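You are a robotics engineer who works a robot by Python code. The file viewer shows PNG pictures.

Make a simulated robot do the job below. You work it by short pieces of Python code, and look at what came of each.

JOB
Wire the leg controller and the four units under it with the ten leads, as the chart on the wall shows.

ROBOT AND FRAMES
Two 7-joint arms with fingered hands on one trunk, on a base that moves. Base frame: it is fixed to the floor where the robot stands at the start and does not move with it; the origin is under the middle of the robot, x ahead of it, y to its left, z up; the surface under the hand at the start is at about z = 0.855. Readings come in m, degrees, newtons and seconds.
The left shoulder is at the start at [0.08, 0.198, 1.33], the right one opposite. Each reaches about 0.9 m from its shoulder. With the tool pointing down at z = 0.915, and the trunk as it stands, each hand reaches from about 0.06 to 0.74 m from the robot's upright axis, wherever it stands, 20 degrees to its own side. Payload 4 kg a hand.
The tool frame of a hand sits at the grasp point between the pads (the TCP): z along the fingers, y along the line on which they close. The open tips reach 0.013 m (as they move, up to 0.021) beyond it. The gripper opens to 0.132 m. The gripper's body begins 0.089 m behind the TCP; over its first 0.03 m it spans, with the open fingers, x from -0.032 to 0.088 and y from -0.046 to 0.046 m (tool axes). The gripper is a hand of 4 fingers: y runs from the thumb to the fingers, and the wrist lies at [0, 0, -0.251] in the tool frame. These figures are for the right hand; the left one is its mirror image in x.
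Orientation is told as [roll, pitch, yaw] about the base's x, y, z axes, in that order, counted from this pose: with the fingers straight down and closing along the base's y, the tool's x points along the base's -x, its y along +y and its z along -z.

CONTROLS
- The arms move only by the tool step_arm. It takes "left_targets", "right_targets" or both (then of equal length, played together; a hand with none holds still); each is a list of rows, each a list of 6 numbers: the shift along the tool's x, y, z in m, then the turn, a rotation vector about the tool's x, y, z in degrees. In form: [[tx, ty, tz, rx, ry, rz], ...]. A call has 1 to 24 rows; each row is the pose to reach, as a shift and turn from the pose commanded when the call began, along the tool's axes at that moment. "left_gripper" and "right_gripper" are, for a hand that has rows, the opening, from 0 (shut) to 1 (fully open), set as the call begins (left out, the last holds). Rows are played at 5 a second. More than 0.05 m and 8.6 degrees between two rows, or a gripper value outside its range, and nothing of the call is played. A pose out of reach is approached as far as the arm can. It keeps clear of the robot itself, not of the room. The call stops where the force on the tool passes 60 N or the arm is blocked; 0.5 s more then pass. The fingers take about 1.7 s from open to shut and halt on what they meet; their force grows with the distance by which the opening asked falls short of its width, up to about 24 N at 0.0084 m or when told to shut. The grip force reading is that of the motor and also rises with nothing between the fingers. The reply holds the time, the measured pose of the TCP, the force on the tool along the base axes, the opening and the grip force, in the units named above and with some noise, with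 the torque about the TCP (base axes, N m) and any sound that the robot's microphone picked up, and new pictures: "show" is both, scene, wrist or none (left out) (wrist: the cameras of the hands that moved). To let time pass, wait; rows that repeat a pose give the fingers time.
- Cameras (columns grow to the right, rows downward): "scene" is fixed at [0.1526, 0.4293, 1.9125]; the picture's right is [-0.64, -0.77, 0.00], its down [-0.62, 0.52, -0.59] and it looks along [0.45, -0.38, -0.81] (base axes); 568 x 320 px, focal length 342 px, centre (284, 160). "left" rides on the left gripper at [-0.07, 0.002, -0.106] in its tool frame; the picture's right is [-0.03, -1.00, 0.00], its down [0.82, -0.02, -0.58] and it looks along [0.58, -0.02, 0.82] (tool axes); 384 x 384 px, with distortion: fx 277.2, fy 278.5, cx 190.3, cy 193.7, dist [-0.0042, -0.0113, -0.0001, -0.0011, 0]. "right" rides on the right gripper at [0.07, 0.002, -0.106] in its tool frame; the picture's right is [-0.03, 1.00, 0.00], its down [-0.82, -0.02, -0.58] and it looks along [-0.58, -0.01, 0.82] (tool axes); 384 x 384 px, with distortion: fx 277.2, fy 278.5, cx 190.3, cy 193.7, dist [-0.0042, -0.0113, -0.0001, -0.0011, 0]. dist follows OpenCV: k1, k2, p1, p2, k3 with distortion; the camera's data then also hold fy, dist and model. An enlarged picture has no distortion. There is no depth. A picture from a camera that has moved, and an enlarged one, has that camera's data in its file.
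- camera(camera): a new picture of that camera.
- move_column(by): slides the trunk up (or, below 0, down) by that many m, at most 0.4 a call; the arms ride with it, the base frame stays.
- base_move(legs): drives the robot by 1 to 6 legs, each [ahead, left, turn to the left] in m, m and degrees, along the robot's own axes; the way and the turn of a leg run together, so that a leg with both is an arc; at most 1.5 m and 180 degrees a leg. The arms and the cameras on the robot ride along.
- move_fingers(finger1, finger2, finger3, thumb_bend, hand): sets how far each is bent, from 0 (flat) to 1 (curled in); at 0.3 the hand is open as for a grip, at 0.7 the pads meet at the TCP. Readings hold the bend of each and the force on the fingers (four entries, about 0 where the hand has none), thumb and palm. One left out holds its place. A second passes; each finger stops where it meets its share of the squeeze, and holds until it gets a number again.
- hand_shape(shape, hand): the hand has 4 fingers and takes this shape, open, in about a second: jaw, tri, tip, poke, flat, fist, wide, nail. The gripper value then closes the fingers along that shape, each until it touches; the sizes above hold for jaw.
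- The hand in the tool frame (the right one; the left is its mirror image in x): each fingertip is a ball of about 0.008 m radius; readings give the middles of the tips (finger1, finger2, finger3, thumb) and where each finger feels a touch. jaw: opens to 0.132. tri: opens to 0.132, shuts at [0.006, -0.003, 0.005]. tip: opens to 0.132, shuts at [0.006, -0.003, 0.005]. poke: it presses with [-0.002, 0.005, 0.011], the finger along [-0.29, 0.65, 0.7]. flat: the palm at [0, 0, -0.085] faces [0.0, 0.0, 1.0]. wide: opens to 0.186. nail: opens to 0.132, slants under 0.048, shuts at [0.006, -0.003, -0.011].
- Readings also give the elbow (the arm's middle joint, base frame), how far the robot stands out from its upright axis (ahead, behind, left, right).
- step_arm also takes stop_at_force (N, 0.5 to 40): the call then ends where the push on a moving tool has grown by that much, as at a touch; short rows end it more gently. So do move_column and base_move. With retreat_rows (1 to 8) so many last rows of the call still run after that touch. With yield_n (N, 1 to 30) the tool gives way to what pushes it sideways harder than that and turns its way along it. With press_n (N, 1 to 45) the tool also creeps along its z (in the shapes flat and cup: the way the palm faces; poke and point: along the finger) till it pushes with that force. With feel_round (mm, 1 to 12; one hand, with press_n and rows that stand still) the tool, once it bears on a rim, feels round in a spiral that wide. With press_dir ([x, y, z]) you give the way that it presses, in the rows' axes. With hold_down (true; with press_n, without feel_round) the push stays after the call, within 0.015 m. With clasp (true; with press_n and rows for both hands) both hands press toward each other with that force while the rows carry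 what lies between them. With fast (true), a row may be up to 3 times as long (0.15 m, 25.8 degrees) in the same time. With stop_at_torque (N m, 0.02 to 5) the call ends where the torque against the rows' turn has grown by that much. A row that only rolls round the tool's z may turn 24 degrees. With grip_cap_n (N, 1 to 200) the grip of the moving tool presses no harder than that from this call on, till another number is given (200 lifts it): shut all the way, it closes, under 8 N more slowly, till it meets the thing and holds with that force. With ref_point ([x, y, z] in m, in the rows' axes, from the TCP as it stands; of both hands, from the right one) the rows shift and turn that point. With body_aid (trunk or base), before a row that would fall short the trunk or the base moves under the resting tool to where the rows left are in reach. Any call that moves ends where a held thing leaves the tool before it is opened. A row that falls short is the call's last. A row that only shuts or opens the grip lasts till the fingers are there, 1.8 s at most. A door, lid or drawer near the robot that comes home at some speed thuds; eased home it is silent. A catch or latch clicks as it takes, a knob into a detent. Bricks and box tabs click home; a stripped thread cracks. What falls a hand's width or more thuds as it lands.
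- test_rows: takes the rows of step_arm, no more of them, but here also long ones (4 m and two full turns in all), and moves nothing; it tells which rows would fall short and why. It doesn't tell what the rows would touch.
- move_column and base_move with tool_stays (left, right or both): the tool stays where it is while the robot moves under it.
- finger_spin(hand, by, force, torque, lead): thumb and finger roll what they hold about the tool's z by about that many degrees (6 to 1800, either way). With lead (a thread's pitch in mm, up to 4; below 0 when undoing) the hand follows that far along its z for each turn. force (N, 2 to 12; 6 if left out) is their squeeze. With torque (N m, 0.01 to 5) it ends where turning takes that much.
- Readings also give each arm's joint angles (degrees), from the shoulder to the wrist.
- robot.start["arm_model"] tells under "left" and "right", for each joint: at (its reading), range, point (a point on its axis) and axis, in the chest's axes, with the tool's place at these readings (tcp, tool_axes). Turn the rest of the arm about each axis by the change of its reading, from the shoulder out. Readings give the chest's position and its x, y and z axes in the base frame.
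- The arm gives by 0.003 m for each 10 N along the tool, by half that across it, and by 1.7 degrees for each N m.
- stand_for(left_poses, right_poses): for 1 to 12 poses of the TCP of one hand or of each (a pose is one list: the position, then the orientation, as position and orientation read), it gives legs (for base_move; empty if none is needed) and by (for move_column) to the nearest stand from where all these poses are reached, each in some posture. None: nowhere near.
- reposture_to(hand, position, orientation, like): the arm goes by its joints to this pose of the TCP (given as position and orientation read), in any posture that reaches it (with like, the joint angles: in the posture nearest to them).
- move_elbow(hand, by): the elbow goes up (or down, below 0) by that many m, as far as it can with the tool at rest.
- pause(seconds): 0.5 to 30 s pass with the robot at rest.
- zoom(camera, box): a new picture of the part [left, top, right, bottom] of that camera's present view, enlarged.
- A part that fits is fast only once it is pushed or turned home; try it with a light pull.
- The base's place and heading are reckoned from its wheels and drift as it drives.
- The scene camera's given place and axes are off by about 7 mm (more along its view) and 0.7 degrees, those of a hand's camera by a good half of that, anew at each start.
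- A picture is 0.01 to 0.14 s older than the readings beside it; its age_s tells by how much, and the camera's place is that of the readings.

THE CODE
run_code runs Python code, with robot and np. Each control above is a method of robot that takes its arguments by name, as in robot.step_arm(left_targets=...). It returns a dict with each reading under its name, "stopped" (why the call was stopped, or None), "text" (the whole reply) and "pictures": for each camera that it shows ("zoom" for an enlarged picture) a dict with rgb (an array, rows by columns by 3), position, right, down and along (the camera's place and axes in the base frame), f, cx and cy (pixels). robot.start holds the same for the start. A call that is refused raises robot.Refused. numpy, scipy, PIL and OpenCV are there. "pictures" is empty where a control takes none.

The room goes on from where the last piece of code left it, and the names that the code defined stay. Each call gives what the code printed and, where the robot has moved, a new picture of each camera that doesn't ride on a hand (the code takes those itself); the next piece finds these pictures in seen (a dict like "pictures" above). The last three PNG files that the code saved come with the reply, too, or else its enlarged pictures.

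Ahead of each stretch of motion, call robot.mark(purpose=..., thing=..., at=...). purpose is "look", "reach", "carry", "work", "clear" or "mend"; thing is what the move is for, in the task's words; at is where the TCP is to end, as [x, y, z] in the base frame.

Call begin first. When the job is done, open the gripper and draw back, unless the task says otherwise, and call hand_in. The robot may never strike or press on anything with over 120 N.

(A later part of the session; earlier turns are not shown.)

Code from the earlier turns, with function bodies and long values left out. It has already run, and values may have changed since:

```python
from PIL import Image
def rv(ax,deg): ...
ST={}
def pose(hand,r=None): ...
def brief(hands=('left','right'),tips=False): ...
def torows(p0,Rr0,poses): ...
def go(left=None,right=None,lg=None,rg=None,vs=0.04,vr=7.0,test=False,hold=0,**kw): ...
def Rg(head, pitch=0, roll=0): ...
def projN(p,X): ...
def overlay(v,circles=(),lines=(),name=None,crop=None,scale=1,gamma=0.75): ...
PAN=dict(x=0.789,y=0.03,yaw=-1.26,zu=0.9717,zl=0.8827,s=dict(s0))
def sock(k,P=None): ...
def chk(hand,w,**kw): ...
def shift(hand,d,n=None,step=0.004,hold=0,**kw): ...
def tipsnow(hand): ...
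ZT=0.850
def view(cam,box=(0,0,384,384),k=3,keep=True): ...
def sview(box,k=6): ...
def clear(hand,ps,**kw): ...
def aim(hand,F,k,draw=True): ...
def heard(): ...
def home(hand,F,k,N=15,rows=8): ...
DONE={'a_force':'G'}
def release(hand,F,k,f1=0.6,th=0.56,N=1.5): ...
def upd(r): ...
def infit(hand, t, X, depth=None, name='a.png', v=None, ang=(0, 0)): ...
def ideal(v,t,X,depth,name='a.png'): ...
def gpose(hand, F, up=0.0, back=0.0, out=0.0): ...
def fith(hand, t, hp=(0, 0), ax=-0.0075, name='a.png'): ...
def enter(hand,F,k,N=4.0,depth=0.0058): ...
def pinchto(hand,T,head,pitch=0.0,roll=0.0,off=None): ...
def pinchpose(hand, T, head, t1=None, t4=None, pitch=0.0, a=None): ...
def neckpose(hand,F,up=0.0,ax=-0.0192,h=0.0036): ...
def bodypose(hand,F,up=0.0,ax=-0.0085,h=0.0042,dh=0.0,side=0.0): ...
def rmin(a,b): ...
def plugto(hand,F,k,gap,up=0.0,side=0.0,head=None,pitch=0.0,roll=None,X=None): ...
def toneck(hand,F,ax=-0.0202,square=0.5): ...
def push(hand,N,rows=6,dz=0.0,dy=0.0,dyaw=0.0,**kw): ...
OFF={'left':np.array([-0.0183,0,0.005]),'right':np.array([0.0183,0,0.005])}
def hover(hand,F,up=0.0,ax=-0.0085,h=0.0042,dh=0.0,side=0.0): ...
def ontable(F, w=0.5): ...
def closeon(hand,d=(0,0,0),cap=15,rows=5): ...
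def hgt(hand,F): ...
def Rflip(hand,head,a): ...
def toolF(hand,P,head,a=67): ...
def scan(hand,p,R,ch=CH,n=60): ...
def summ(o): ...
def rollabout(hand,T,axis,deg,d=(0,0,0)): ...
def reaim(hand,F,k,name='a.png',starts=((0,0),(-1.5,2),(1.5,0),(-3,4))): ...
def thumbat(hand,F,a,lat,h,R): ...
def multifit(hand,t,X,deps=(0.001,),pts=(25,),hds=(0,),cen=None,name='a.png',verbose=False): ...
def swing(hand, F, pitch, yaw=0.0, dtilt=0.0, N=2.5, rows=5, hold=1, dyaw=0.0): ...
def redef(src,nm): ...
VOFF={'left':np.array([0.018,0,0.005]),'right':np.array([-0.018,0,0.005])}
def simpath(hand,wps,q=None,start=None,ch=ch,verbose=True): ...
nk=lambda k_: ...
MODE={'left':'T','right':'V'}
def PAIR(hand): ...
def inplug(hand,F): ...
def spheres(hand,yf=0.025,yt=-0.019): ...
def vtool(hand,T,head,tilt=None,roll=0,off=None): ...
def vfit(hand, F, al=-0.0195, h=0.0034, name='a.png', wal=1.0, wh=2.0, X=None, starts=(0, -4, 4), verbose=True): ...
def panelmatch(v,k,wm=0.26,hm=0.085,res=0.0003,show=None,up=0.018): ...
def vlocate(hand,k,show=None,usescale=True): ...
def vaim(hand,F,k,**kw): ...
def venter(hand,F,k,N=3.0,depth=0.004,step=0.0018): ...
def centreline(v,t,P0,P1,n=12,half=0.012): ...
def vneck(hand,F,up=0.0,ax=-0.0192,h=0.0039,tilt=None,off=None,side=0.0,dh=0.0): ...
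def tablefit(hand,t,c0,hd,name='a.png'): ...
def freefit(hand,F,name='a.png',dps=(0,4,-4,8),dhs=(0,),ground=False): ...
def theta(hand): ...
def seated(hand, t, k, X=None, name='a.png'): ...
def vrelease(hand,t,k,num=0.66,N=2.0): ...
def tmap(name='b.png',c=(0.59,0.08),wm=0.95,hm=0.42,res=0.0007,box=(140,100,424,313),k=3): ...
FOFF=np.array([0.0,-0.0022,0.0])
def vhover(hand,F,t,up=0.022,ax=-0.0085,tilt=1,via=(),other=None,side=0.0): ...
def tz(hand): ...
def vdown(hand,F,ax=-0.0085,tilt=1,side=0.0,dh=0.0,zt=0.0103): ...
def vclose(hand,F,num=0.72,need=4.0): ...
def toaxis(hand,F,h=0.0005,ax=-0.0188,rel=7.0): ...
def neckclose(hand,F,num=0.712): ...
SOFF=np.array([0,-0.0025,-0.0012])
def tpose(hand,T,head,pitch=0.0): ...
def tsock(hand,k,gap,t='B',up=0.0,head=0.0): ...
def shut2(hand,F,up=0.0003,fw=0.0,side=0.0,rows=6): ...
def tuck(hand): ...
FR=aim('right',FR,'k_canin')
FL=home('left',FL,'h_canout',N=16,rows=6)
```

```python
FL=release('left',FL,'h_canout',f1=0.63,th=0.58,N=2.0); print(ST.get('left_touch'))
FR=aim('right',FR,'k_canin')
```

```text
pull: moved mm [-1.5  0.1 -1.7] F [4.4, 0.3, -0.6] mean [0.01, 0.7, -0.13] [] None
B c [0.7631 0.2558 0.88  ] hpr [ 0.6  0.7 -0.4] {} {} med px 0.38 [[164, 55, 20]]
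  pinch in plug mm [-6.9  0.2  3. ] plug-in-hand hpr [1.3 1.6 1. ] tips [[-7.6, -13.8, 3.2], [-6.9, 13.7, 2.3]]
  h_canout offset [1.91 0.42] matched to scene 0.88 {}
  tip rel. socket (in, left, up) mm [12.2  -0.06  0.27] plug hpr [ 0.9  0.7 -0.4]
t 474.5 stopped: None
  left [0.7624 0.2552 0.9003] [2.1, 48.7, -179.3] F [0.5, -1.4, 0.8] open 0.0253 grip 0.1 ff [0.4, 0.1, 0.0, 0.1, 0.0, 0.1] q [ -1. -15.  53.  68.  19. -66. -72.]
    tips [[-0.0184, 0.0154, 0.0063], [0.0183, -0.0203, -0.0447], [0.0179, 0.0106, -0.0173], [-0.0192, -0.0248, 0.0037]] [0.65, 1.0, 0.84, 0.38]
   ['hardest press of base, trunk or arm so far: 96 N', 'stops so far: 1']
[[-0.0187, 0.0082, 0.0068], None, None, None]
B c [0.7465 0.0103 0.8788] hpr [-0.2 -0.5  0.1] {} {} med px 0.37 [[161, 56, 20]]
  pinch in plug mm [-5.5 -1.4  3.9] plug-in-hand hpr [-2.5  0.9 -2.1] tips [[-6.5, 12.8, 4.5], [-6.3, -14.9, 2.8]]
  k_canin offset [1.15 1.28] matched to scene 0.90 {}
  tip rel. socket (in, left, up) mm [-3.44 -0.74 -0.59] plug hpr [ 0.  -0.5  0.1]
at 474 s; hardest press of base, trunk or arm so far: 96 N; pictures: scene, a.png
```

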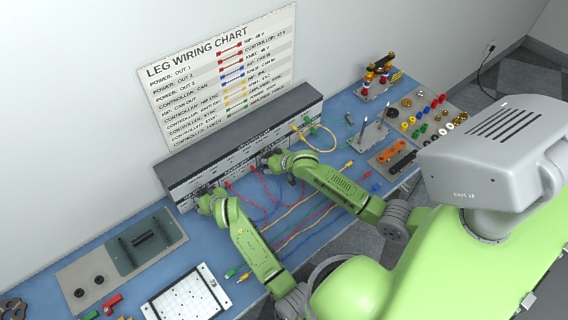

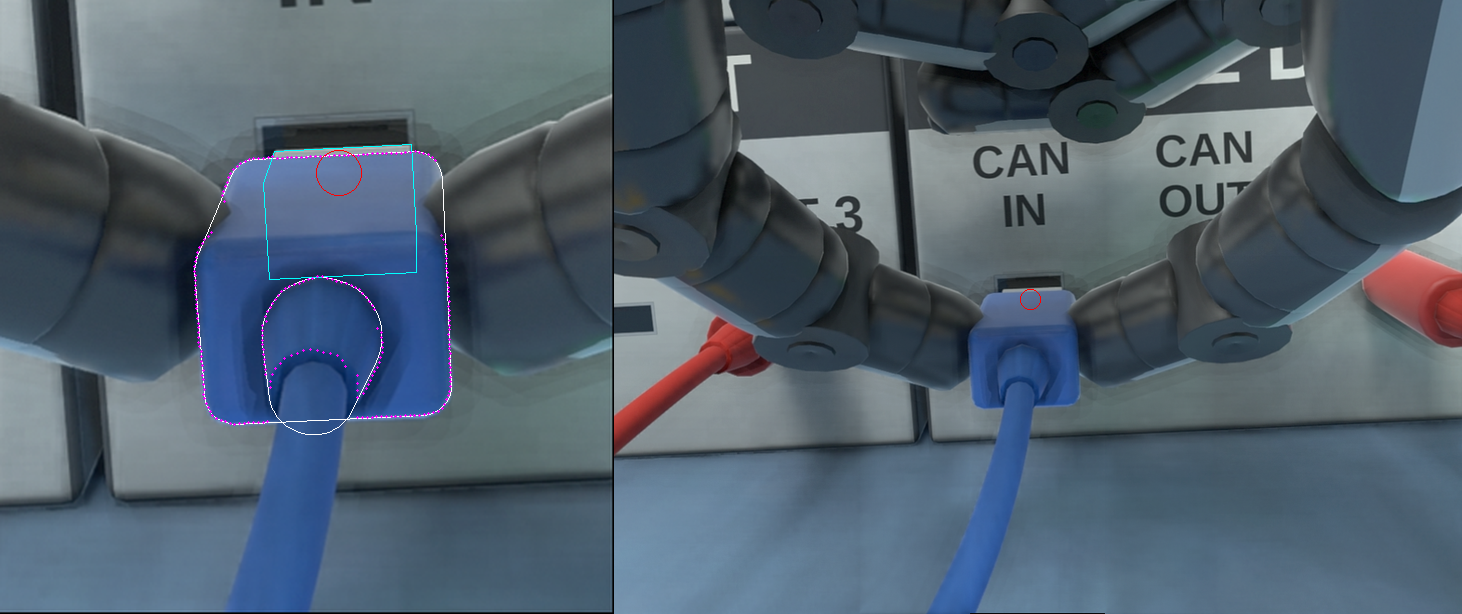

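```python
FR['e']=np.array([-0.0034,-0.0007,-0.0010])
FR=enter('right',FR,'k_canin',N=4,depth=0.007); print(ST.get('right_touch'))
if FR['e'][0]>0.002 and abs(FR['e'][1:]).max()<0.001:
    FR=home('right',FR,'k_canin',N=16,rows=11); print(ST.get('right_touch'),ST['right_fingertips'])
```

```text
enter: moved [8.  1.4 1.4] F [-1.5, 1.1, -0.6] ff [11.3, 0.0, 0.0, 0.0, 11.1, 0.0] [] stopped in row 5 ( of 5
B c [0.7541 0.0118 0.8801] hpr [-0.4 -1.8  0.1] {} {} med px 0.34 [[165, 56, 20]]
  pinch in plug mm [-5.2 -1.4  3.9] plug-in-hand hpr [-2.7 -0.2 -2.1] tips [[-6.3, 12.7, 4.5], [-6.0, -14.9, 2.8]]
  k_canin offset [0.59 1.34] matched to scene 0.90 {}
  tip rel. socket (in, left, up) mm [4.19 0.14 0.2 ] plug hpr [-0.1 -1.8  0.1]
[[0.0186, 0.0094, 0.0054], None, None, [0.0193, -0.008, 0.0052]]
home: moved [8.4 0.  0.5] F [-13.2, -1.0, 0.2] ff [12.7, 0.0, 8.0, 0.0, 12.4, 0.0] [] None
B c [0.7613 0.012  0.8808] hpr [-0.6 -0.9  0.8] {} {} med px 0.31 [[163, 58, 21]]
  pinch in plug mm [-4.  -1.7  3.8] plug-in-hand hpr [-2.9  0.9 -1.5] tips [[-4.6, 11.8, 3.4], [-4.7, -15.2, 2.8]]
  k_canin offset [0.7  0.15] matched to scene 0.89 {}
  tip rel. socket (in, left, up) mm [11.38  0.43  0.14] plug hpr [-0.4 -0.9  0.8]
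[[0.0186, 0.0093, 0.0047], None, [-0.0212, -0.0164, -0.024], [0.0189, -0.0083, 0.0044]] [[0.0185, 0.0135, 0.0056], [-0.018, -0.0184, -0.0439], [-0.0181, 0.0109, -0.0164], [0.0194, -0.0135, 0.0043]]
at 479 s; hardest press of base, trunk or arm so far: 96 N; pictures: scene, a.png
```

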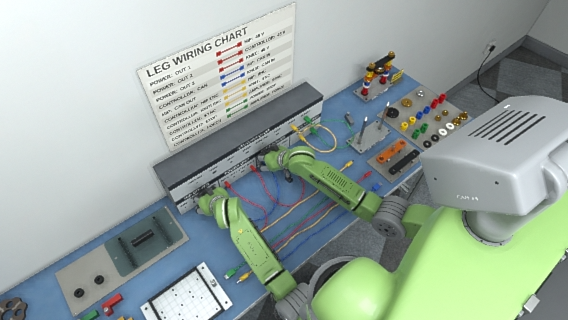

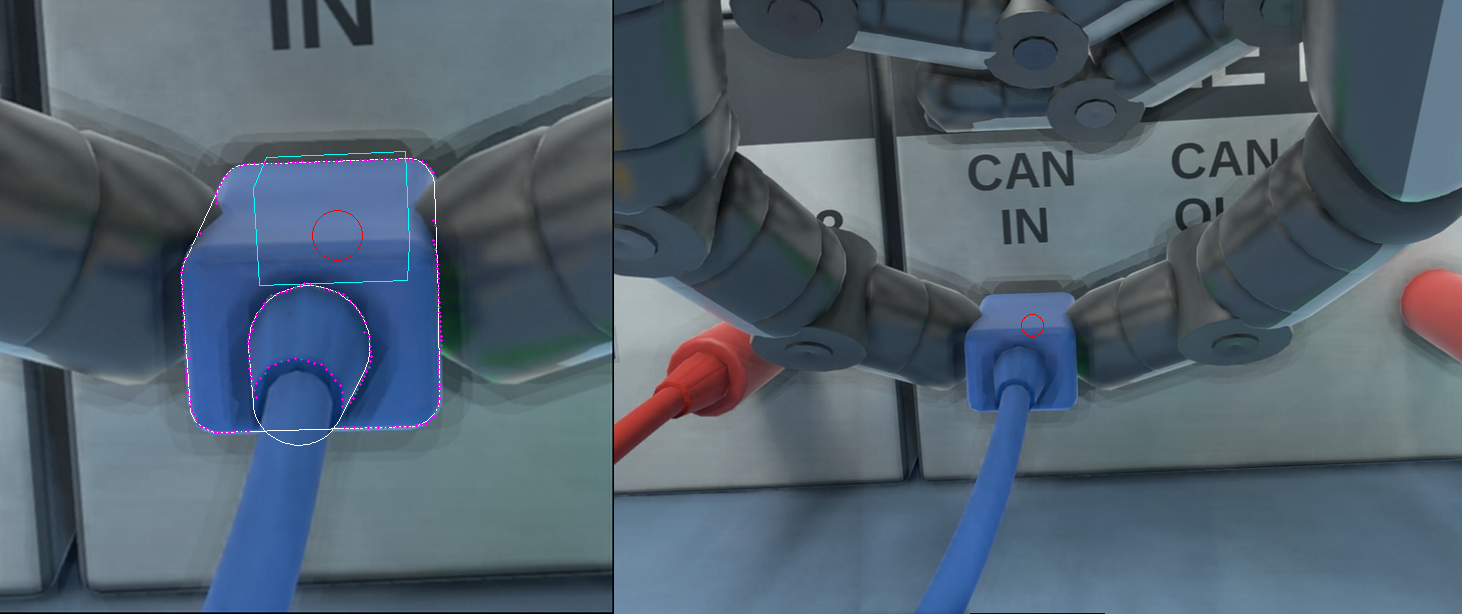

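```python
def tpush(hand,N,dtilt=0.0,rows=7,dz=0.0):
    p,R=pose(hand); T=tipsnow(hand)[PAIR(hand)].mean(0); Gn=Rg(PAN['yaw']); ps=[]
    for s in [0.4,0.8]+[1]*(rows-2):
        Q=rv([0,1,0],-dtilt*s); ps.append((T+Q@(p-T)+[0,0,dz*s],Q@R))
    d=ps[-1][1].T@(Gn@[1,0,0])*0.5+R.T@(Gn@[1,0,0])*0.5
    upd(robot.step_arm(**{hand+'_targets':torows(p,R,ps)},press_n=N,press_dir=[float(a) for a in R.T@(Gn@[1,0,0])])); h=heard()
    print('push: moved',((tipsnow(hand)[PAIR(hand)].mean(0)-T)*1000).round(1),'ori',ST[hand+'_orientation'],'F',ST[hand+'_contact_force'],'ff',ST[hand+'_finger forces'],h,ST['stopped'],ST.get(hand+'_touch')); return bool(h)
p,R=pose('right'); print((rv([0,1,0],-5)@R)[:,2],R[:,2])
tpush('right',16,dtilt=5); FR=aim('right',FR,'k_canin')
```

```text
[ 0.8006  0.0571 -0.5965] [ 0.7456  0.0571 -0.664 ]
push: moved [ 1.9 -0.4 -0.8] ori [3.2, -52.7, -0.2] F [-15.7, -1.3, -0.2] ff [12.7, 0.1, 0.1, 0.0, 14.0, 0.1] ['heard: snap'] None [[0.0178, 0.0087, 0.0052], None, None, [0.0191, -0.0084, 0.0045]]
B c [0.7616 0.0107 0.8801] hpr [-0.1 -0.4  0.6] {} {} med px 0.44 [[168, 58, 21]]
  pinch in plug mm [-1.9 -1.5  3.4] plug-in-hand hpr [-2.5 -3.  -1.4] tips [[-2.7, 13.2, 3.5], [-3.4, -14.6, 2.6]]
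  k_canin offset [1.56 0.76] matched to scene 0.91 {}
  tip rel. socket (in, left, up) mm [11.67  0.15  0.28] plug hpr [ 0.1 -0.4  0.6]
at 481 s; hardest press of base, trunk or arm so far: 96 N; pictures: scene, a.png
```

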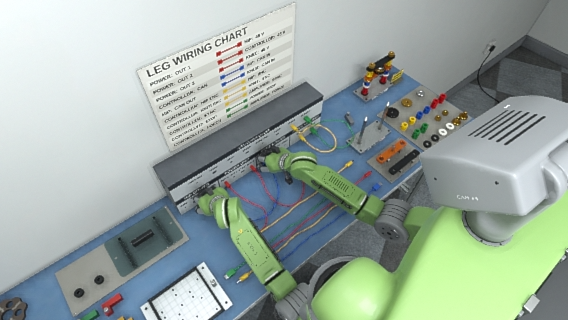

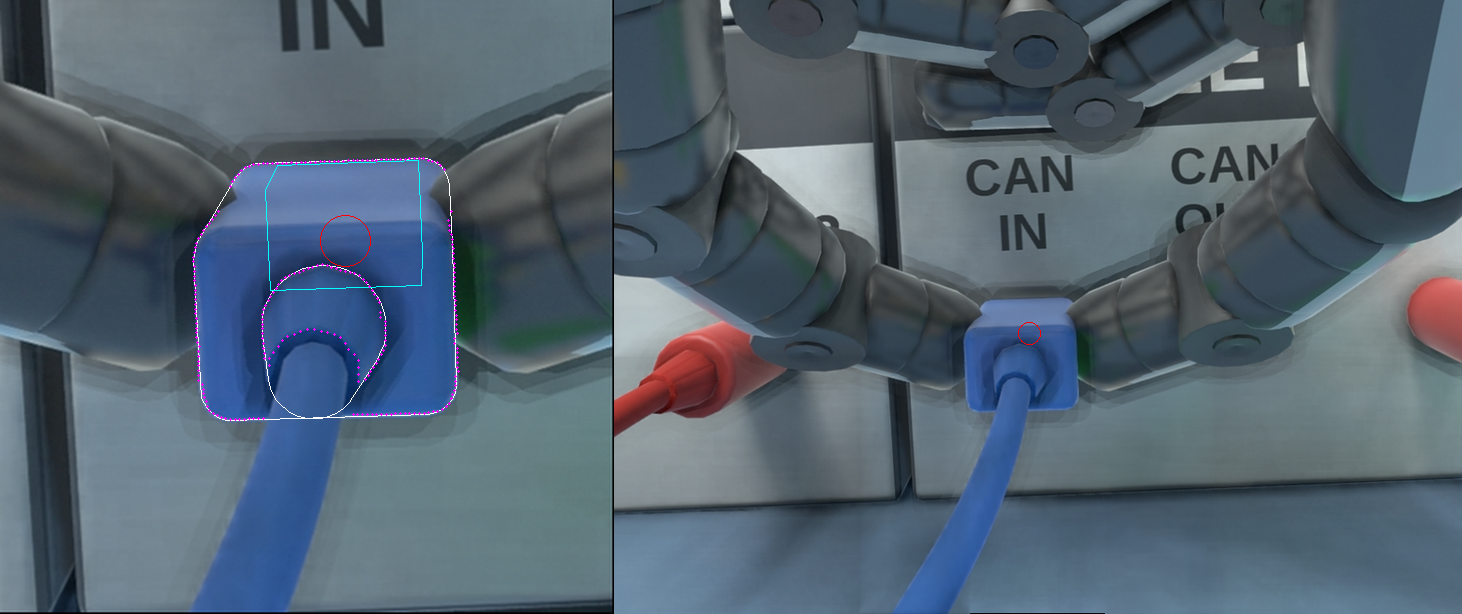

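```python
FR=release('right',FR,'k_canin',f1=0.62,th=0.57,N=2.0); print(ST.get('right_touch'),DONE)
```

```text
pull: moved mm [-1.9  0.2  0.8] F [5.8, 0.2, -0.9] mean [0.42, -0.92, -1.21] [] None
B c [0.7628 0.0107 0.8804] hpr [ 0.2 -0.4  0.6] {} {} med px 0.37 [[169, 56, 18]]
  pinch in plug mm [-4.7 -1.2  3.8] plug-in-hand hpr [-2.3 -4.2 -1.9] tips [[-4.7, 12.9, 3.8], [-5.1, -13.6, 2.4]]
  k_canin offset [1.66 0.56] matched to scene 0.88 {}
  tip rel. socket (in, left, up) mm [12.88  0.4   0.33] plug hpr [ 0.4 -0.4  0.6]
t 483.3 stopped: None
  right [0.7615 0.01   0.9031] [3.9, -53.5, -0.7] F [0.1, -0.6, 0.4] open 0.0316 grip 0.1 ff [0.0, 0.1, 0.0, 0.0, 0.0, 0.0] q [-18. -14.  52.  64.   1. -59. -54.]
    tips [[0.0187, 0.0219, 0.0051], [-0.0179, -0.0201, -0.044], [-0.0181, 0.0084, -0.0144], [0.0194, -0.0248, 0.0043]] [0.62, 1.0, 0.82, 0.38]
   ['hardest press of base, trunk or arm so far: 96 N', 'stops so far: 1']
None {'a_force': 'G', 'c_force': 'G', 'c_sync': 'Y', 'a_sync': 'Y', 'h_48': 'R', 'p_1': 'R', 'k_48': 'R', 'p_3': 'R', 'h_canout': 'B', 'k_canin': 'B'}
at 483 s; hardest press of base, trunk or arm so far: 96 N; pictures: scene, 2441_zoom.png, 2442_zoom.png, 2443_zoom.png
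```

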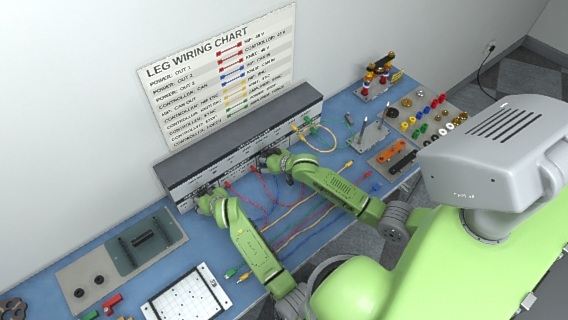

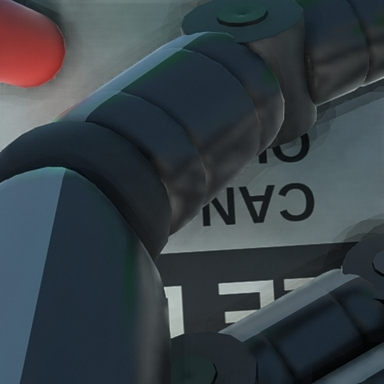

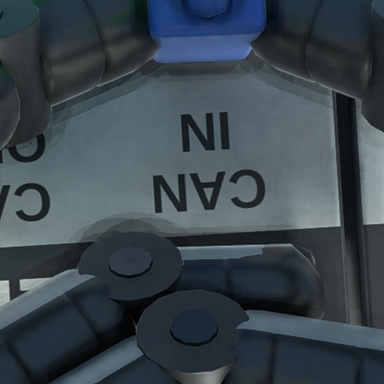

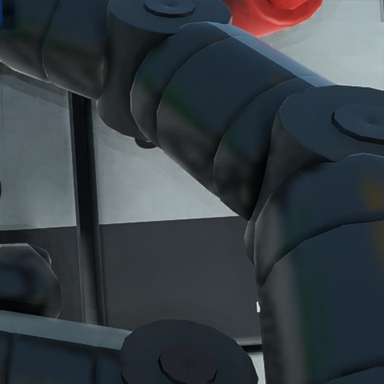

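```python
def retreat(hand,d=(-0.012,0,0.022)):
    p,R=pose(hand); return (p+np.array(d),R)
wl=[retreat('left',(-0.004,-0.0005,0.012)),retreat('left',(-0.025,0,0.04)),vtool('left',[0.615,0.27,0.965],45,22,off=OFF['left'])]
wr=[retreat('right',(-0.004,0,0.012)),retreat('right',(-0.03,0,0.04)),vtool('right',[0.605,-0.115,0.965],-35,30,off=OFF['right'])]
chk('left',wl); chk('right',wr); go(left=wl,right=wr,test=True)
robot.mark(purpose='clear',thing='blue lead in HIP CAN OUT and KNEE CAN IN',at=wr[-1][0].tolist())
go(left=[wl[0],wl[1],wl[2]],right=wr,vs=0.022,vr=7); brief(); print(ST['right_elbow'],ST['left_elbow'])
s=tmap('b.png'); v=view('right',(0,0,384,384),k=3,keep=False); overlay(v,[(sock('c_sync')+[-0.036,0,0],0.003,'red'),(sock('k_enc'),0.003,'red')],name='a.png',scale=1)
```

```text
left clearance mm {'panel': (7.1, 'f3_0')}
right clearance mm {'panel': (6.5, 'f3_0')}
9 rows: every row is in reach
left fingertips at the last pose, as now bent (base frame): [[0.629, 0.258, 0.966], [0.612, 0.296, 1.026], [0.642, 0.281, 1.0], [0.597, 0.288, 0.967]]
right fingertips at the last pose, as now bent (base frame): [[0.618, -0.098, 0.965], [0.599, -0.136, 1.025], [0.627, -0.121, 1.0], [0.59, -0.135, 0.965]]
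t 486.8 stopped: None
  left [0.6267 0.2821 0.9765] [0.0, 22.1, -135.1] F [0.2, 0.0, 0.1] open 0.0298 grip 0.0 ff [0.0, 0.0, 0.0, 0.0, 0.0, 0.1] q [  -8.  -24.   87.   56.   30. -131.    4.]
  right [ 0.6171 -0.1232  0.9787] [0.1, -30.2, -35.1] F [-0.8, -0.5, -0.5] open 0.0313 grip 0.1 ff [0.0, 0.0, 0.0, 0.0, 0.0, 0.0] q [ -13.  -34.   84.   70.   19. -121.   -8.]
   ["left joints allow a turn about the tool's z of: [190.0, -170.0]", "right joints allow a turn about the tool's z of: [180.0, -170.0]", 'hardest press of base, trunk or arm so far: 96 N', 'stops so far: 1']
[0.2377, -0.1159, 1.0753] [0.2731, 0.254, 1.0978]
at 487 s; hardest press of base, trunk or arm so far: 96 N; pictures: scene, b.png, a.png
```

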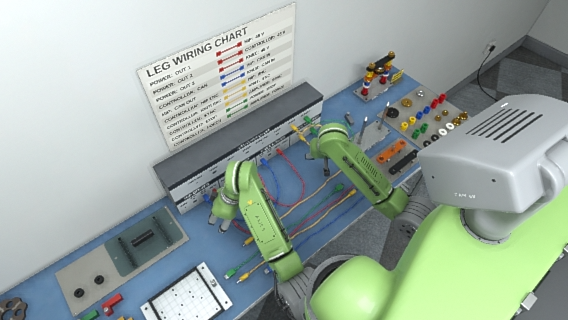

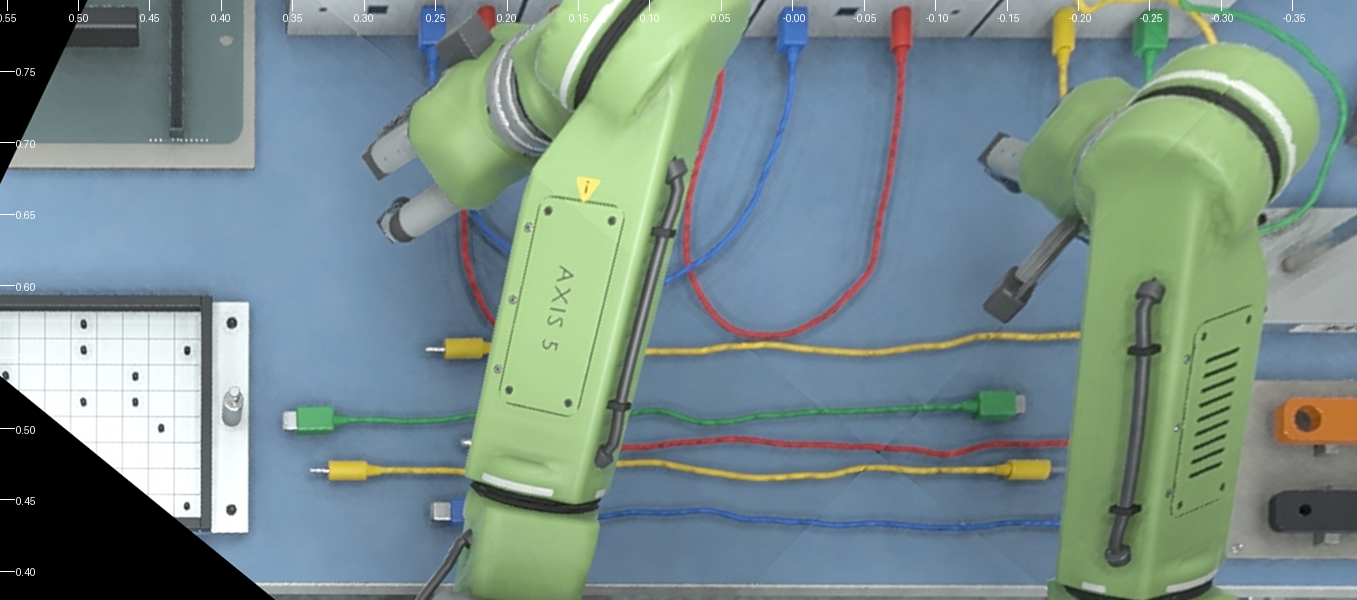

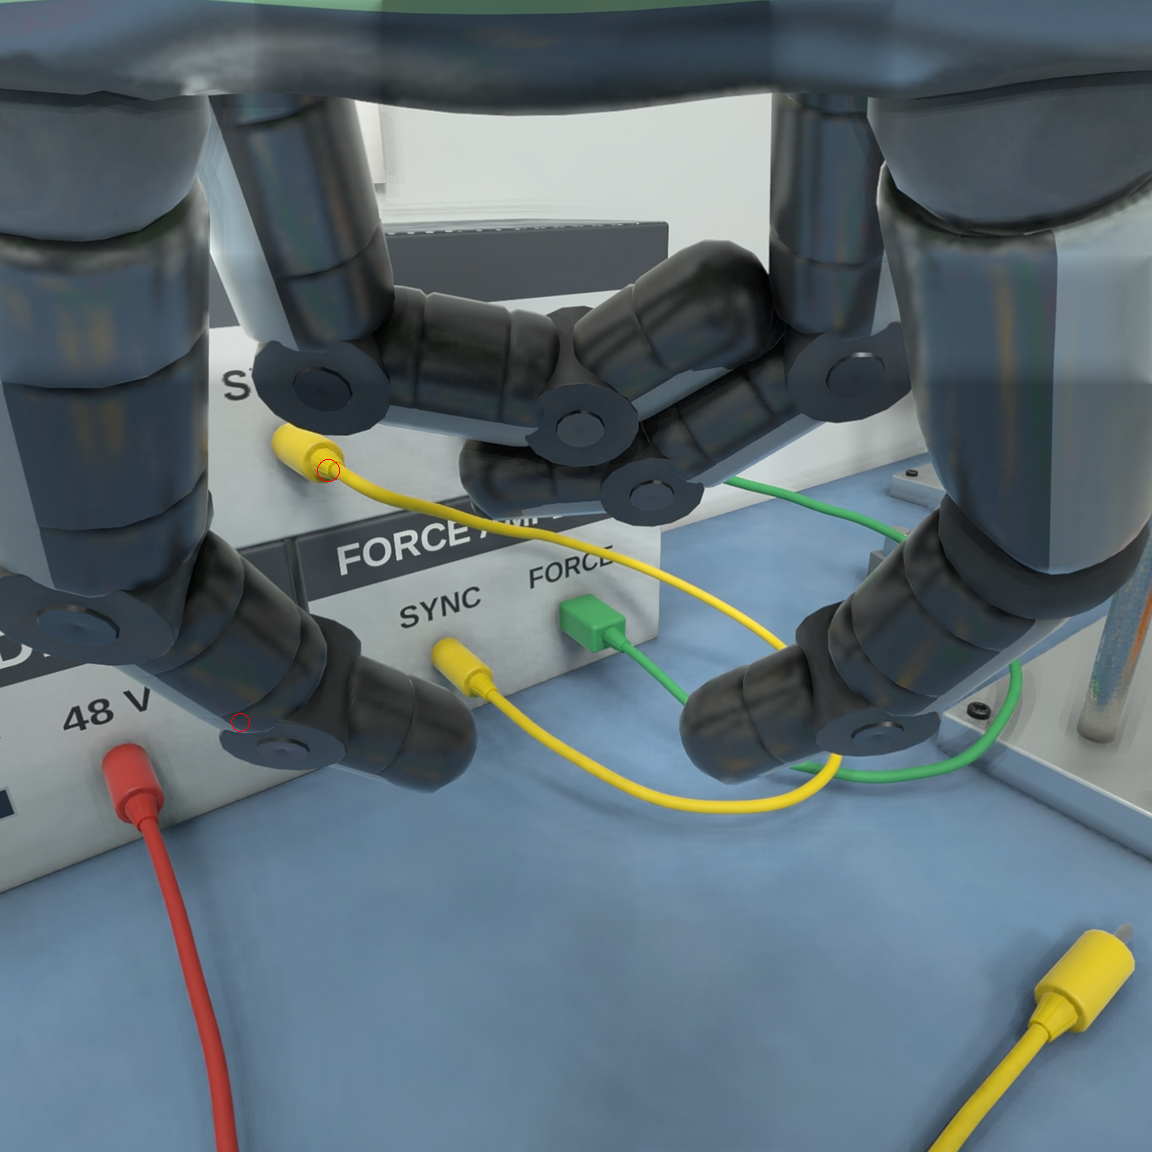

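```python
sv=sview((275,105,369,158),k=6); Image.fromarray(sv['rgb']).resize((1136,640),Image.LANCZOS).save('b.png')
vC=v
print(projN(sv,np.array([sock('c_sync')+[-0.036,0,0]]))*2, projN(v,np.array([sock('c_sync')+[-0.036,0,0]])),v['rgb'].shape)
```

```text
[[275.1302 315.6458]] [[823.9522 681.3082]] (1152, 1152, 3)
at 487 s; hardest press of base, trunk or arm so far: 96 N; pictures: b.png
```

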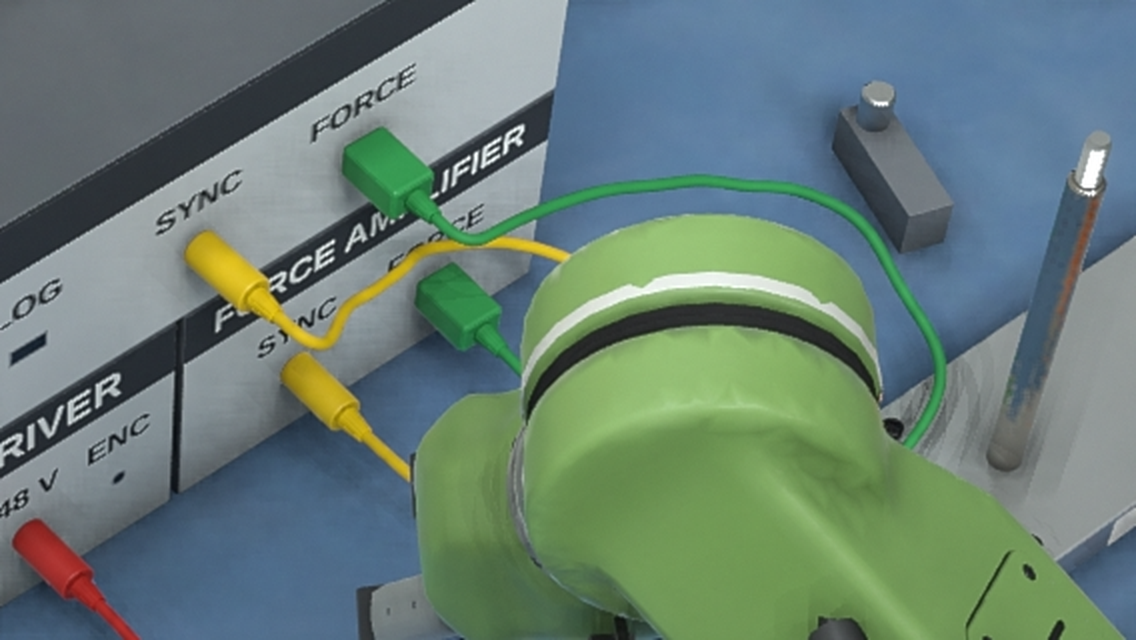

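```python
def ray(v,u,w_): d=v['along']+(u-v['cx'])/v['f']*v['right']+(w_-v['cy'])/v['f']*v['down']; return v['position'],d/np.linalg.norm(d)
def tri(v1,p1,v2,p2):
    p2=np.array(p2,float); dense=np.vstack([np.linspace(p2[i],p2[i+1],20) for i in range(len(p2)-1)]); out=[]
    for p in p1:
        o,d=ray(v1,*p); best=None
        for q in dense:
            o2,d2=ray(v2,*q); t=np.linalg.lstsq(np.c_[d,-d2],o2-o,rcond=None)[0]; e=np.linalg.norm(o+d*t[0]-o2-d2*t[1])
            if best is None or e<best[0]: best=(e,o+d*t[0])
        out.append(best[1]); print(best[1].round(3),round(best[0]*1000,1))
    return np.array(out)
CS=tri(sv,np.array([(275,315),(298,335),(320,343),(335,325),(350,303),(385,283),(420,252),(470,243),(520,245),(565,258)])/2,vC,1152-np.array([(328,470),(365,490),(420,505),(480,525),(550,537),(630,562),(710,598),(780,647)]))
def obsclear(hand,ps,segs):
    c,rr,nm=spheres(hand); best={}
    for name,(pts,r) in segs.items():
        pts=np.array(pts); D=np.vstack([np.linspace(pts[i],pts[i+1],8) for i in range(len(pts)-1)])
        for p,R in ps:
            X=p+c@R.T; d=np.linalg.norm(X[:,None]-D[None],axis=2).min(1)-rr-r; i=d.argmin()
            if name not in best or d[i]*1000<best[name][0]: best[name]=(round(float(d[i])*1000,1),nm[i])
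    return best
def plugsegs():
    o={}
    for k,t in DONE.items():
        X=sock(k)+SOFF; o[k]=([X+[-0.005,0,0],X+[-0.020,0,0]],0.0065 if t in'RY' else 0.0085); o[k+'_n']=([X+[-0.026,0,0],X+[-0.036,0,0]],0.0035)
    return o
m0,f0=MODE['right'],ST['right_fingertips']; MODE['right']='V'; ST['right_fingertips']=[[0.018,0.101,-0.012],[-0.018,0.013,0.005],[-0.018,-0.013,0.005],[0.018,-0.101,-0.012]]
for tl in (15,20,23,26,30):
    w=vtool('right',sock('k_enc')+SOFF+[-0.005-0.013-0.0085,0,0.0036],0,tl); w2=vtool('right',sock('k_enc')+SOFF+[-0.013-0.0195,0,0.0006],0,tl)
    segs={k:v_ for k,v_ in plugsegs().items() if k[:4] in('c_sy','k_48','a_sy','k_ca','c_fo')}; segs['cable']=(CS+SOFF,0.002)
    print(tl,{k:v_ for k,v_ in obsclear('right',[w],segs).items() if v_[0]<15},'| neck',{k:v_ for k,v_ in obsclear('right',[w2],segs).items() if v_[0]<15})
    print('   pick',clear('right',[vtool('right',[0.565,-0.2325,ZT+0.0098],-90,tl)]),[(n_,round((vtool('right',[0.565,-0.2325,ZT+0.0098],-90,tl)[0]+vtool('right',[0.565,-0.2325,ZT+0.0098],-90,tl)[1]@np.array(q))[2]-ZT,4)) for n_,q in (('rear',[0.018,0.101,-0.012]),)])
MODE['right']=m0; ST['right_fingertips']=f0
```

```text
[ 0.738 -0.129  0.97 ] 0.0
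[ 0.728 -0.128  0.971] 0.0
[ 0.724 -0.134  0.967] 0.3
[ 0.731 -0.147  0.959] 0.0
[ 0.741 -0.162  0.949] 0.2
[ 0.748 -0.184  0.937] 0.4
[ 0.759 -0.21   0.925] 0.6
[ 0.759 -0.233  0.912] 0.3
[ 0.755 -0.252  0.901] 0.7
[ 0.746 -0.266  0.893] 0.5
15 {'c_sync': (10.9, 'f3_2'), 'c_sync_n': (0.3, 'f3_2'), 'k_48': (3.3, 'f2_0'), 'k_48_n': (3.6, 'f2_0'), 'cable': (-10.0, 'f3_2')} | neck {'c_sync_n': (5.3, 'f3_2'), 'k_48': (4.9, 'f2_0'), 'k_48_n': (0.9, 'f2_0'), 'cable': (-6.2, 'f3_2')}
   pick {'table': (1.8, 'f2_0')} [('rear', np.float64(0.0169))]
20 {'c_sync_n': (7.2, 'f3_2'), 'k_48': (3.6, 'f2_0'), 'k_48_n': (3.3, 'f2_0'), 'cable': (-6.1, 'f3_2')} | neck {'c_sync_n': (12.6, 'palm'), 'k_48': (5.5, 'f2_0'), 'k_48_n': (0.7, 'f2_0'), 'cable': (-0.2, 'f3_2')}
   pick {'table': (1.8, 'f2_0')} [('rear', np.float64(0.0135))]
23 {'c_sync_n': (10.8, 'f3_2'), 'k_48': (3.7, 'f2_0'), 'k_48_n': (3.1, 'f2_0'), 'cable': (-2.4, 'f3_2')} | neck {'k_48': (5.8, 'f2_0'), 'k_48_n': (0.5, 'f2_0'), 'cable': (3.9, 'f3_2')}
   pick {'table': (1.8, 'f2_0')} [('rear', np.float64(0.0114))]
26 {'c_sync_n': (14.6, 'f3_2'), 'k_48': (3.8, 'f2_0'), 'k_48_n': (2.8, 'f2_0'), 'cable': (1.3, 'f3_2')} | neck {'k_48': (6.2, 'f2_0'), 'k_48_n': (0.4, 'f2_0'), 'cable': (7.8, 'f3_2')}
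   pick {'table': (0.3, 'f1_0')} [('rear', np.float64(0.0093))]
30 {'k_48': (3.9, 'f2_0'), 'k_48_n': (2.4, 'f2_0'), 'cable': (6.6, 'f3_2')} | neck {'k_48': (6.5, 'f2_0'), 'k_48_n': (0.2, 'f2_0'), 'cable': (13.1, 'f3_2')}
   pick {'table': (-2.5, 'f1_0')} [('rear', np.float64(0.0065))]
at 487 s; hardest press of base, trunk or arm so far: 96 N; pictures: none, as the robot has not moved
```

```python
def toV(hand,num=0.653):
    upd(robot.hand_shape(shape='wide',hand=hand)); print(ST[hand+'_bend'],ST[hand+'_fingertips'])
    upd(robot.move_fingers(finger2=num,finger3=num,hand=hand)); MODE[hand]='V'; print(ST[hand+'_bend'],ST[hand+'_fingertips'])
FY=tablefit('right','Y',np.array([0.565,-0.241,0.8565])+FOFF,-89); FY['c']=FY['c']-FOFF
robot.mark(purpose='reach',thing='yellow lead for KNEE ENC, right plug',at=vtool('right',[0.565,-0.235,0.86],-89,20)[0].tolist())
toV('right')
```

```text
Y [ 0.567  -0.2437  0.8559] head -88.7 [[172, 66, 17]] px 0.22 tips [[-143.9, 54.0, 109.3], [-108.0, 26.4, 109.2]]
[0.07, 0.1, 0.08, 0.0] [[0.0183, 0.0984, -0.009], [-0.0185, 0.0952, -0.0077], [-0.0182, -0.096, -0.0083], [0.0191, -0.0975, -0.0112]]
[0.01, 0.41, 0.42, 0.0] [[0.0178, 0.103, -0.0128], [-0.0179, 0.0535, 0.0106], [-0.0188, -0.053, 0.0123], [0.0193, -0.1007, -0.014]]
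at 489 s; hardest press of base, trunk or arm so far: 96 N; pictures: scene, a.png
```

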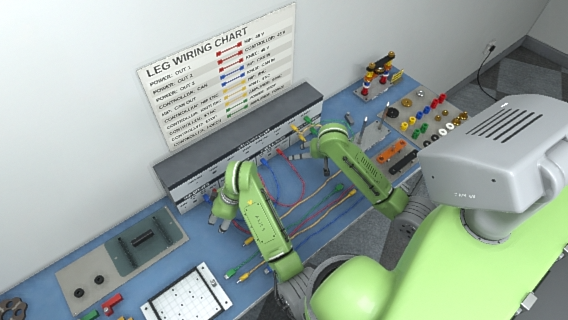

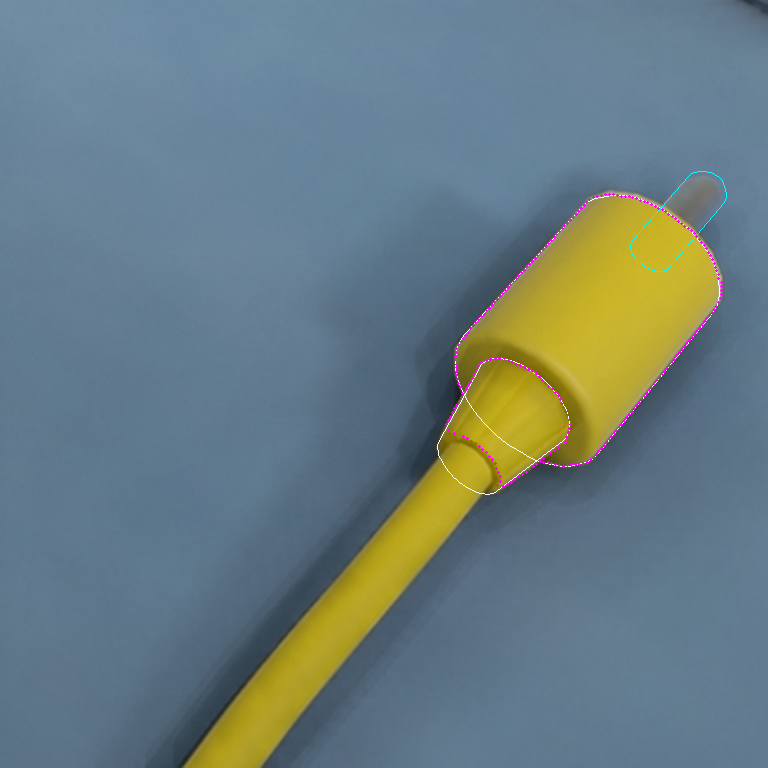

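```python
w=[vneck('right',dict(FY,c=FY['c']+FOFF),up=0.02,ax=-0.0085,tilt=20,off=VOFF['right'])]; go(right=w,test=True)
FY=vhover('right',FY,'Y',up=0.02,tilt=20)
```

```text
8 rows: every row is in reach
right fingertips at the last pose, as now bent (base frame): [[0.668, -0.193, 0.884], [0.62, -0.236, 0.874], [0.513, -0.239, 0.873], [0.464, -0.196, 0.885]]
right clearance mm {'table': (15.0, 'f3_0')}
t 491.2 stopped: None
  right [ 0.5637 -0.2184  0.879 ] [-0.3, -20.2, -88.6] F [0.0, -0.1, -0.5] open 0.189 grip 0.1 ff [0.0, 0.0, 0.1, 0.0, 0.1, 0.1] q [   0.  -28.   83.   48.   25. -128.   39.]
    tips [[0.0178, 0.103, -0.0128], [-0.018, 0.0161, 0.0061], [-0.0177, -0.0158, 0.0059], [0.0193, -0.1007, -0.014]] [0.01, 0.65, 0.65, 0.0]
   ["right joints allow a turn about the tool's z of: [130.0, -220.0]", 'hardest press of base, trunk or arm so far: 96 N', 'stops so far: 1']
Y [ 0.5656 -0.2446  0.8567] head -88.6 [[173, 56, 20]] px 0.23 tips [[-7.2, 14.8, 22.7], [-7.6, -17.1, 23.0]]
at 491 s; hardest press of base, trunk or arm so far: 96 N; pictures: scene, a.png
```

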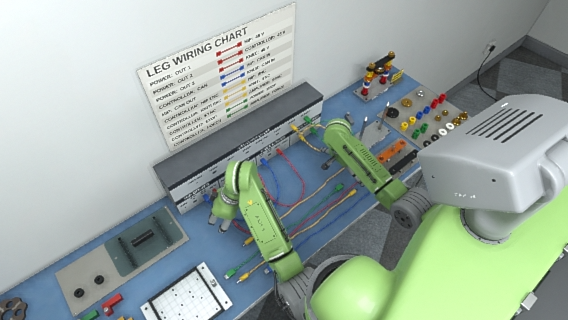

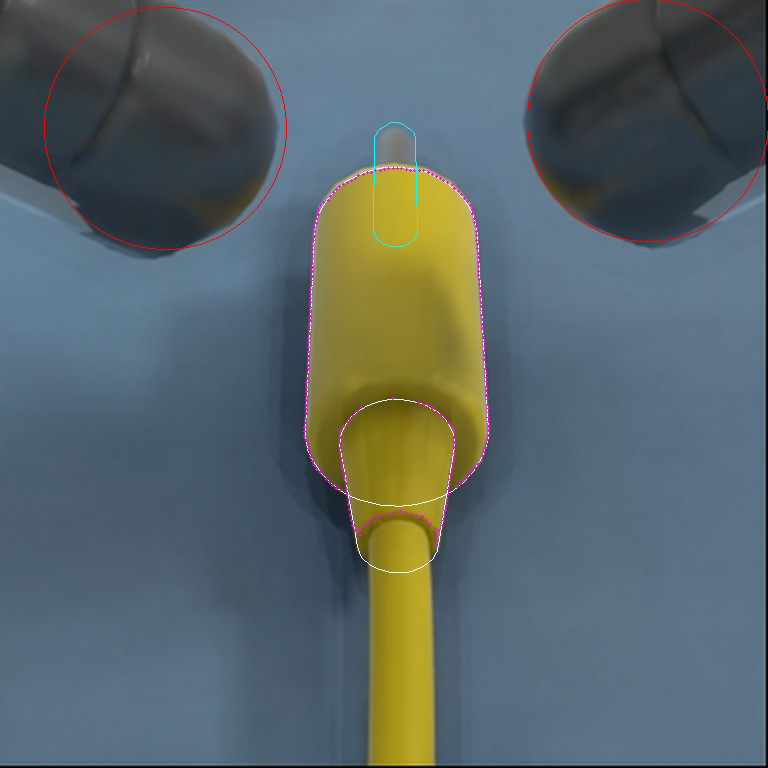

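```python
FY=vdown('right',FY,tilt=20,zt=0.0098); print(ST['right_finger forces'],((tipsnow('right')[:,2]-ZT)*1000).round(1))
```

```text
tips over table [10.2 10.2] F [0.3, -0.4, 0.5] touch [None, [-0.0135, 0.0148, 0.0141], [-0.0143, -0.0147, 0.0149], None]
Y [ 0.5676 -0.2445  0.8563] head -88.6 [[167, 56, 20]] px 0.26 tips [[-9.0, 17.0, 3.9], [-9.4, -14.9, 3.9]]
[0.1, 0.3, 0.6, 0.0, 0.0, 0.1] [16.  10.2 10.2 16.3]
at 492 s; hardest press of base, trunk or arm so far: 96 N; pictures: scene, a.png
```

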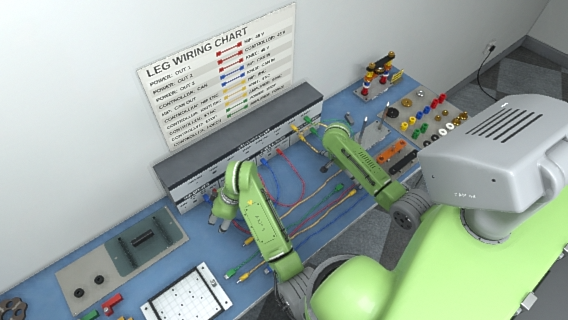

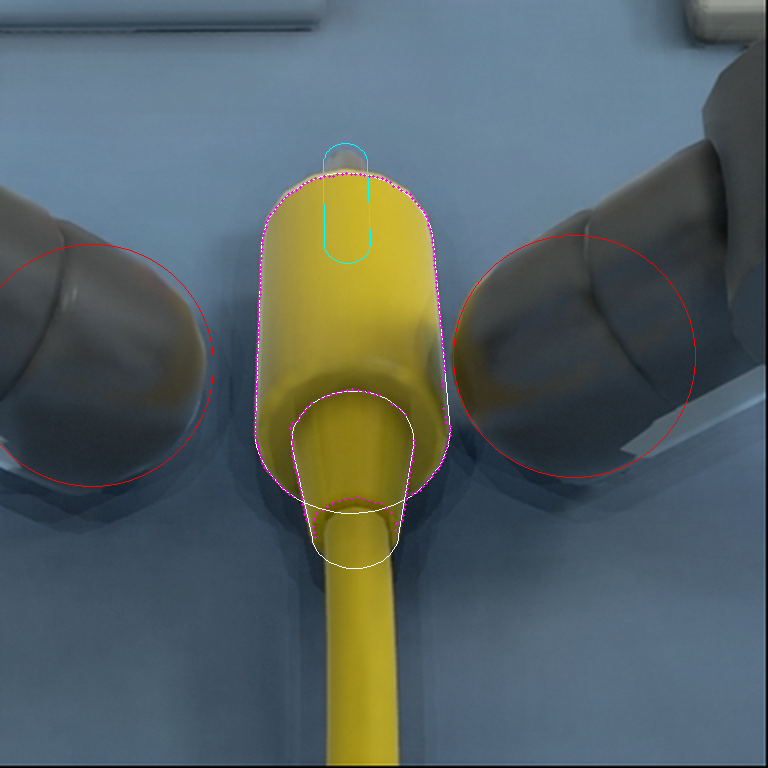

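```python
FY=vclose('right',FY,num=0.718)
```

```text
contact angles (down, ahead) [(40, -14), (51, -16)] dist 24.2 ff [3.5, 3.9] [[-0.0183, 0.0124, 0.0058], [-0.018, -0.0118, 0.0056]] F [0.1, 0.3, 2.9]
Y c [ 0.5674 -0.2434  0.856 ] hpr [-88.6  -0.2   0. ] {} {} med px 0.35 [[129, 54, 19]]
  pinch in plug mm [-43.1  -0.   -7. ] plug-in-hand hpr [ 0.  29.9 -0.2] tips [[-8.8, 12.3, 4.7], [-9.1, -11.9, 4.7]]
h 4.75 along -8.9 dist 24.2
at 493 s; hardest press of base, trunk or arm so far: 96 N; pictures: scene, a.png
```

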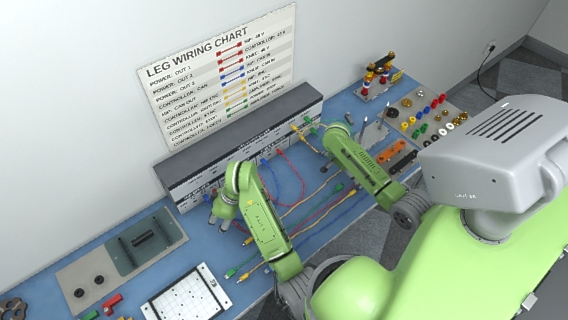

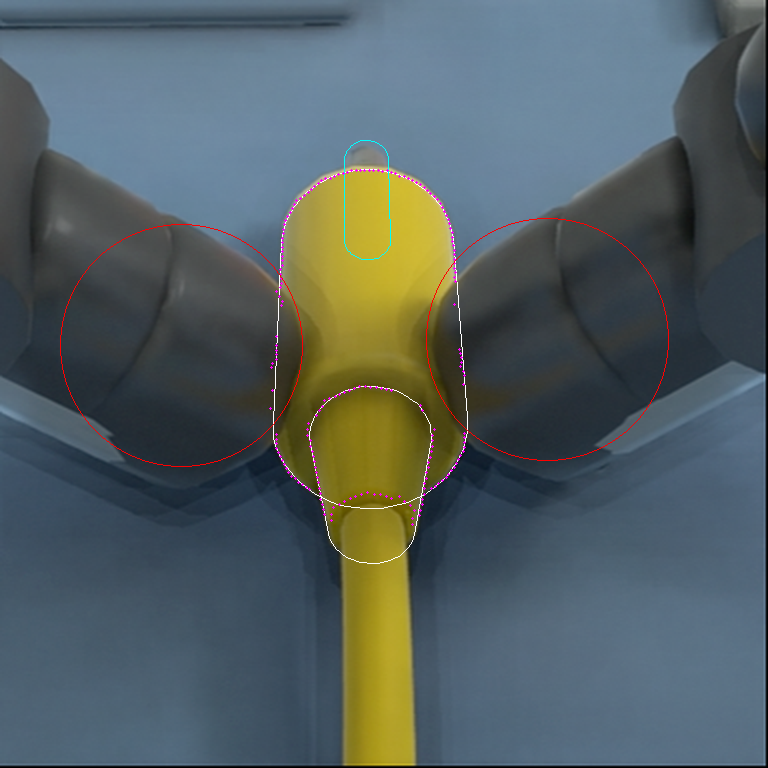

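```python
robot.mark(purpose='carry',thing='yellow plug to KNEE ENC',at=vtool('right',sock('k_enc')+[-0.038,0,0.004],0,22)[0].tolist())
shift('right',[0.002,0.003,0.012],step=0.004); print(theta('right'),ST['right_contact_force'],tz('right'))
FY=vfit('right',FY,al=-0.009,h=0.0045,wh=0.7); print(hgt('right',FY))
```

```text
contact angles (down, ahead) [(15, -4), (27, 9)] dist 23.8 ff [2.0, 2.1] [0.0, 0.5, 0.0] [18.6 20.4]
  held Y hpr [-88.9   0.2   0. ] [[128, 44, 19]] px 0.35 pinch in plug [-10.5  -0.3   5.7] dist 23.8 ff [2.0, 2.1]
h 5.68 along -10.5 dist 23.8
at 495 s; hardest press of base, trunk or arm so far: 96 N; pictures: scene, a.png
```

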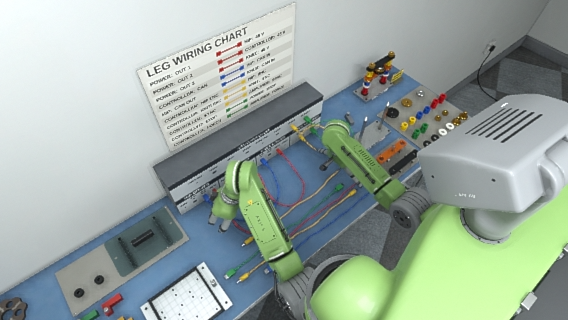

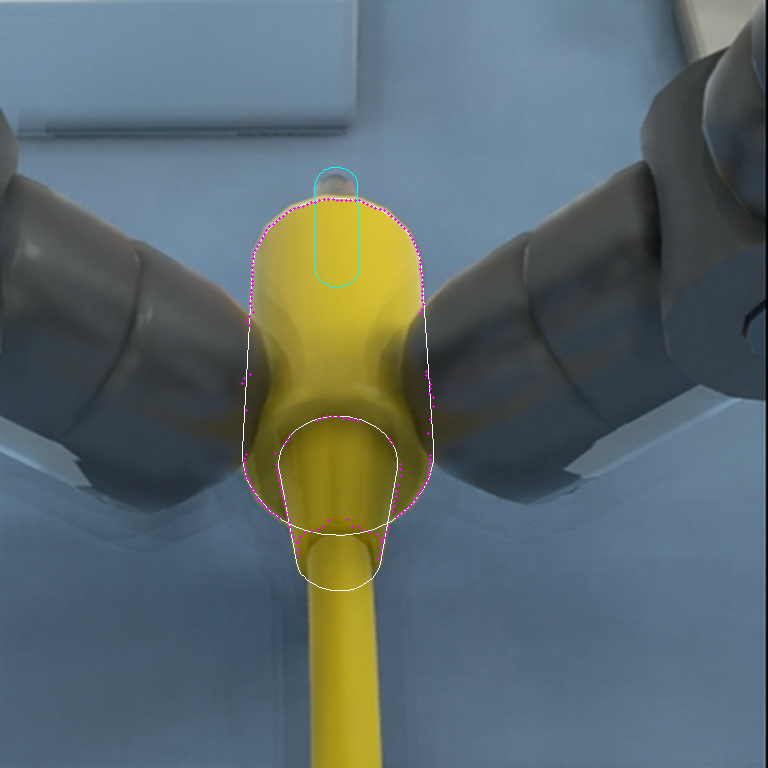

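```python
off=np.array(ST['right_fingertips'])[[1,2]].mean(0)
w=[vtool('right',[0.592,-0.195,0.886],-68,20.5,off=off),vtool('right',[0.645,-0.135,0.889],-33,21,off=off),vtool('right',[0.700,-0.104,0.889],-3,22,off=off)]
chk('right',w); go(right=w,test=True)
go(right=w,vs=0.02,vr=6); print(theta('right'),ST['right_contact_force'],tz('right'),ST['right_finger forces'],ST.get('right_touch'))
FY=vfit('right',FY,al=-0.010,h=0.005,wh=0.5,wal=0.5); print(hgt('right',FY))
```

```text
right clearance mm {'table': (12.1, 'f2_0')}
13 rows: every row is in reach
right fingertips at the last pose, as now bent (base frame): [[0.664, 0.002, 0.894], [0.701, -0.091, 0.89], [0.699, -0.115, 0.891], [0.653, -0.202, 0.896]]
contact angles (down, ahead) [(13, 0), (23, 6)] dist 23.8 ff [2.1, 2.1] [0.6, 0.3, -0.4] [39.1 40.8] [0.0, 2.1, 2.1, 0.0, 0.1, 0.1] [None, [-0.0184, 0.0056, 0.0091], [-0.0187, -0.0055, 0.0083], None]
  held Y hpr [-3.5  3.7  0. ] [[125, 45, 21]] px 0.28 pinch in plug [-11.2  -0.4   6.5] dist 23.8 ff [2.1, 2.1]
h 6.45 along -11.2 dist 23.8
at 498 s; hardest press of base, trunk or arm so far: 96 N; pictures: scene, a.png
```

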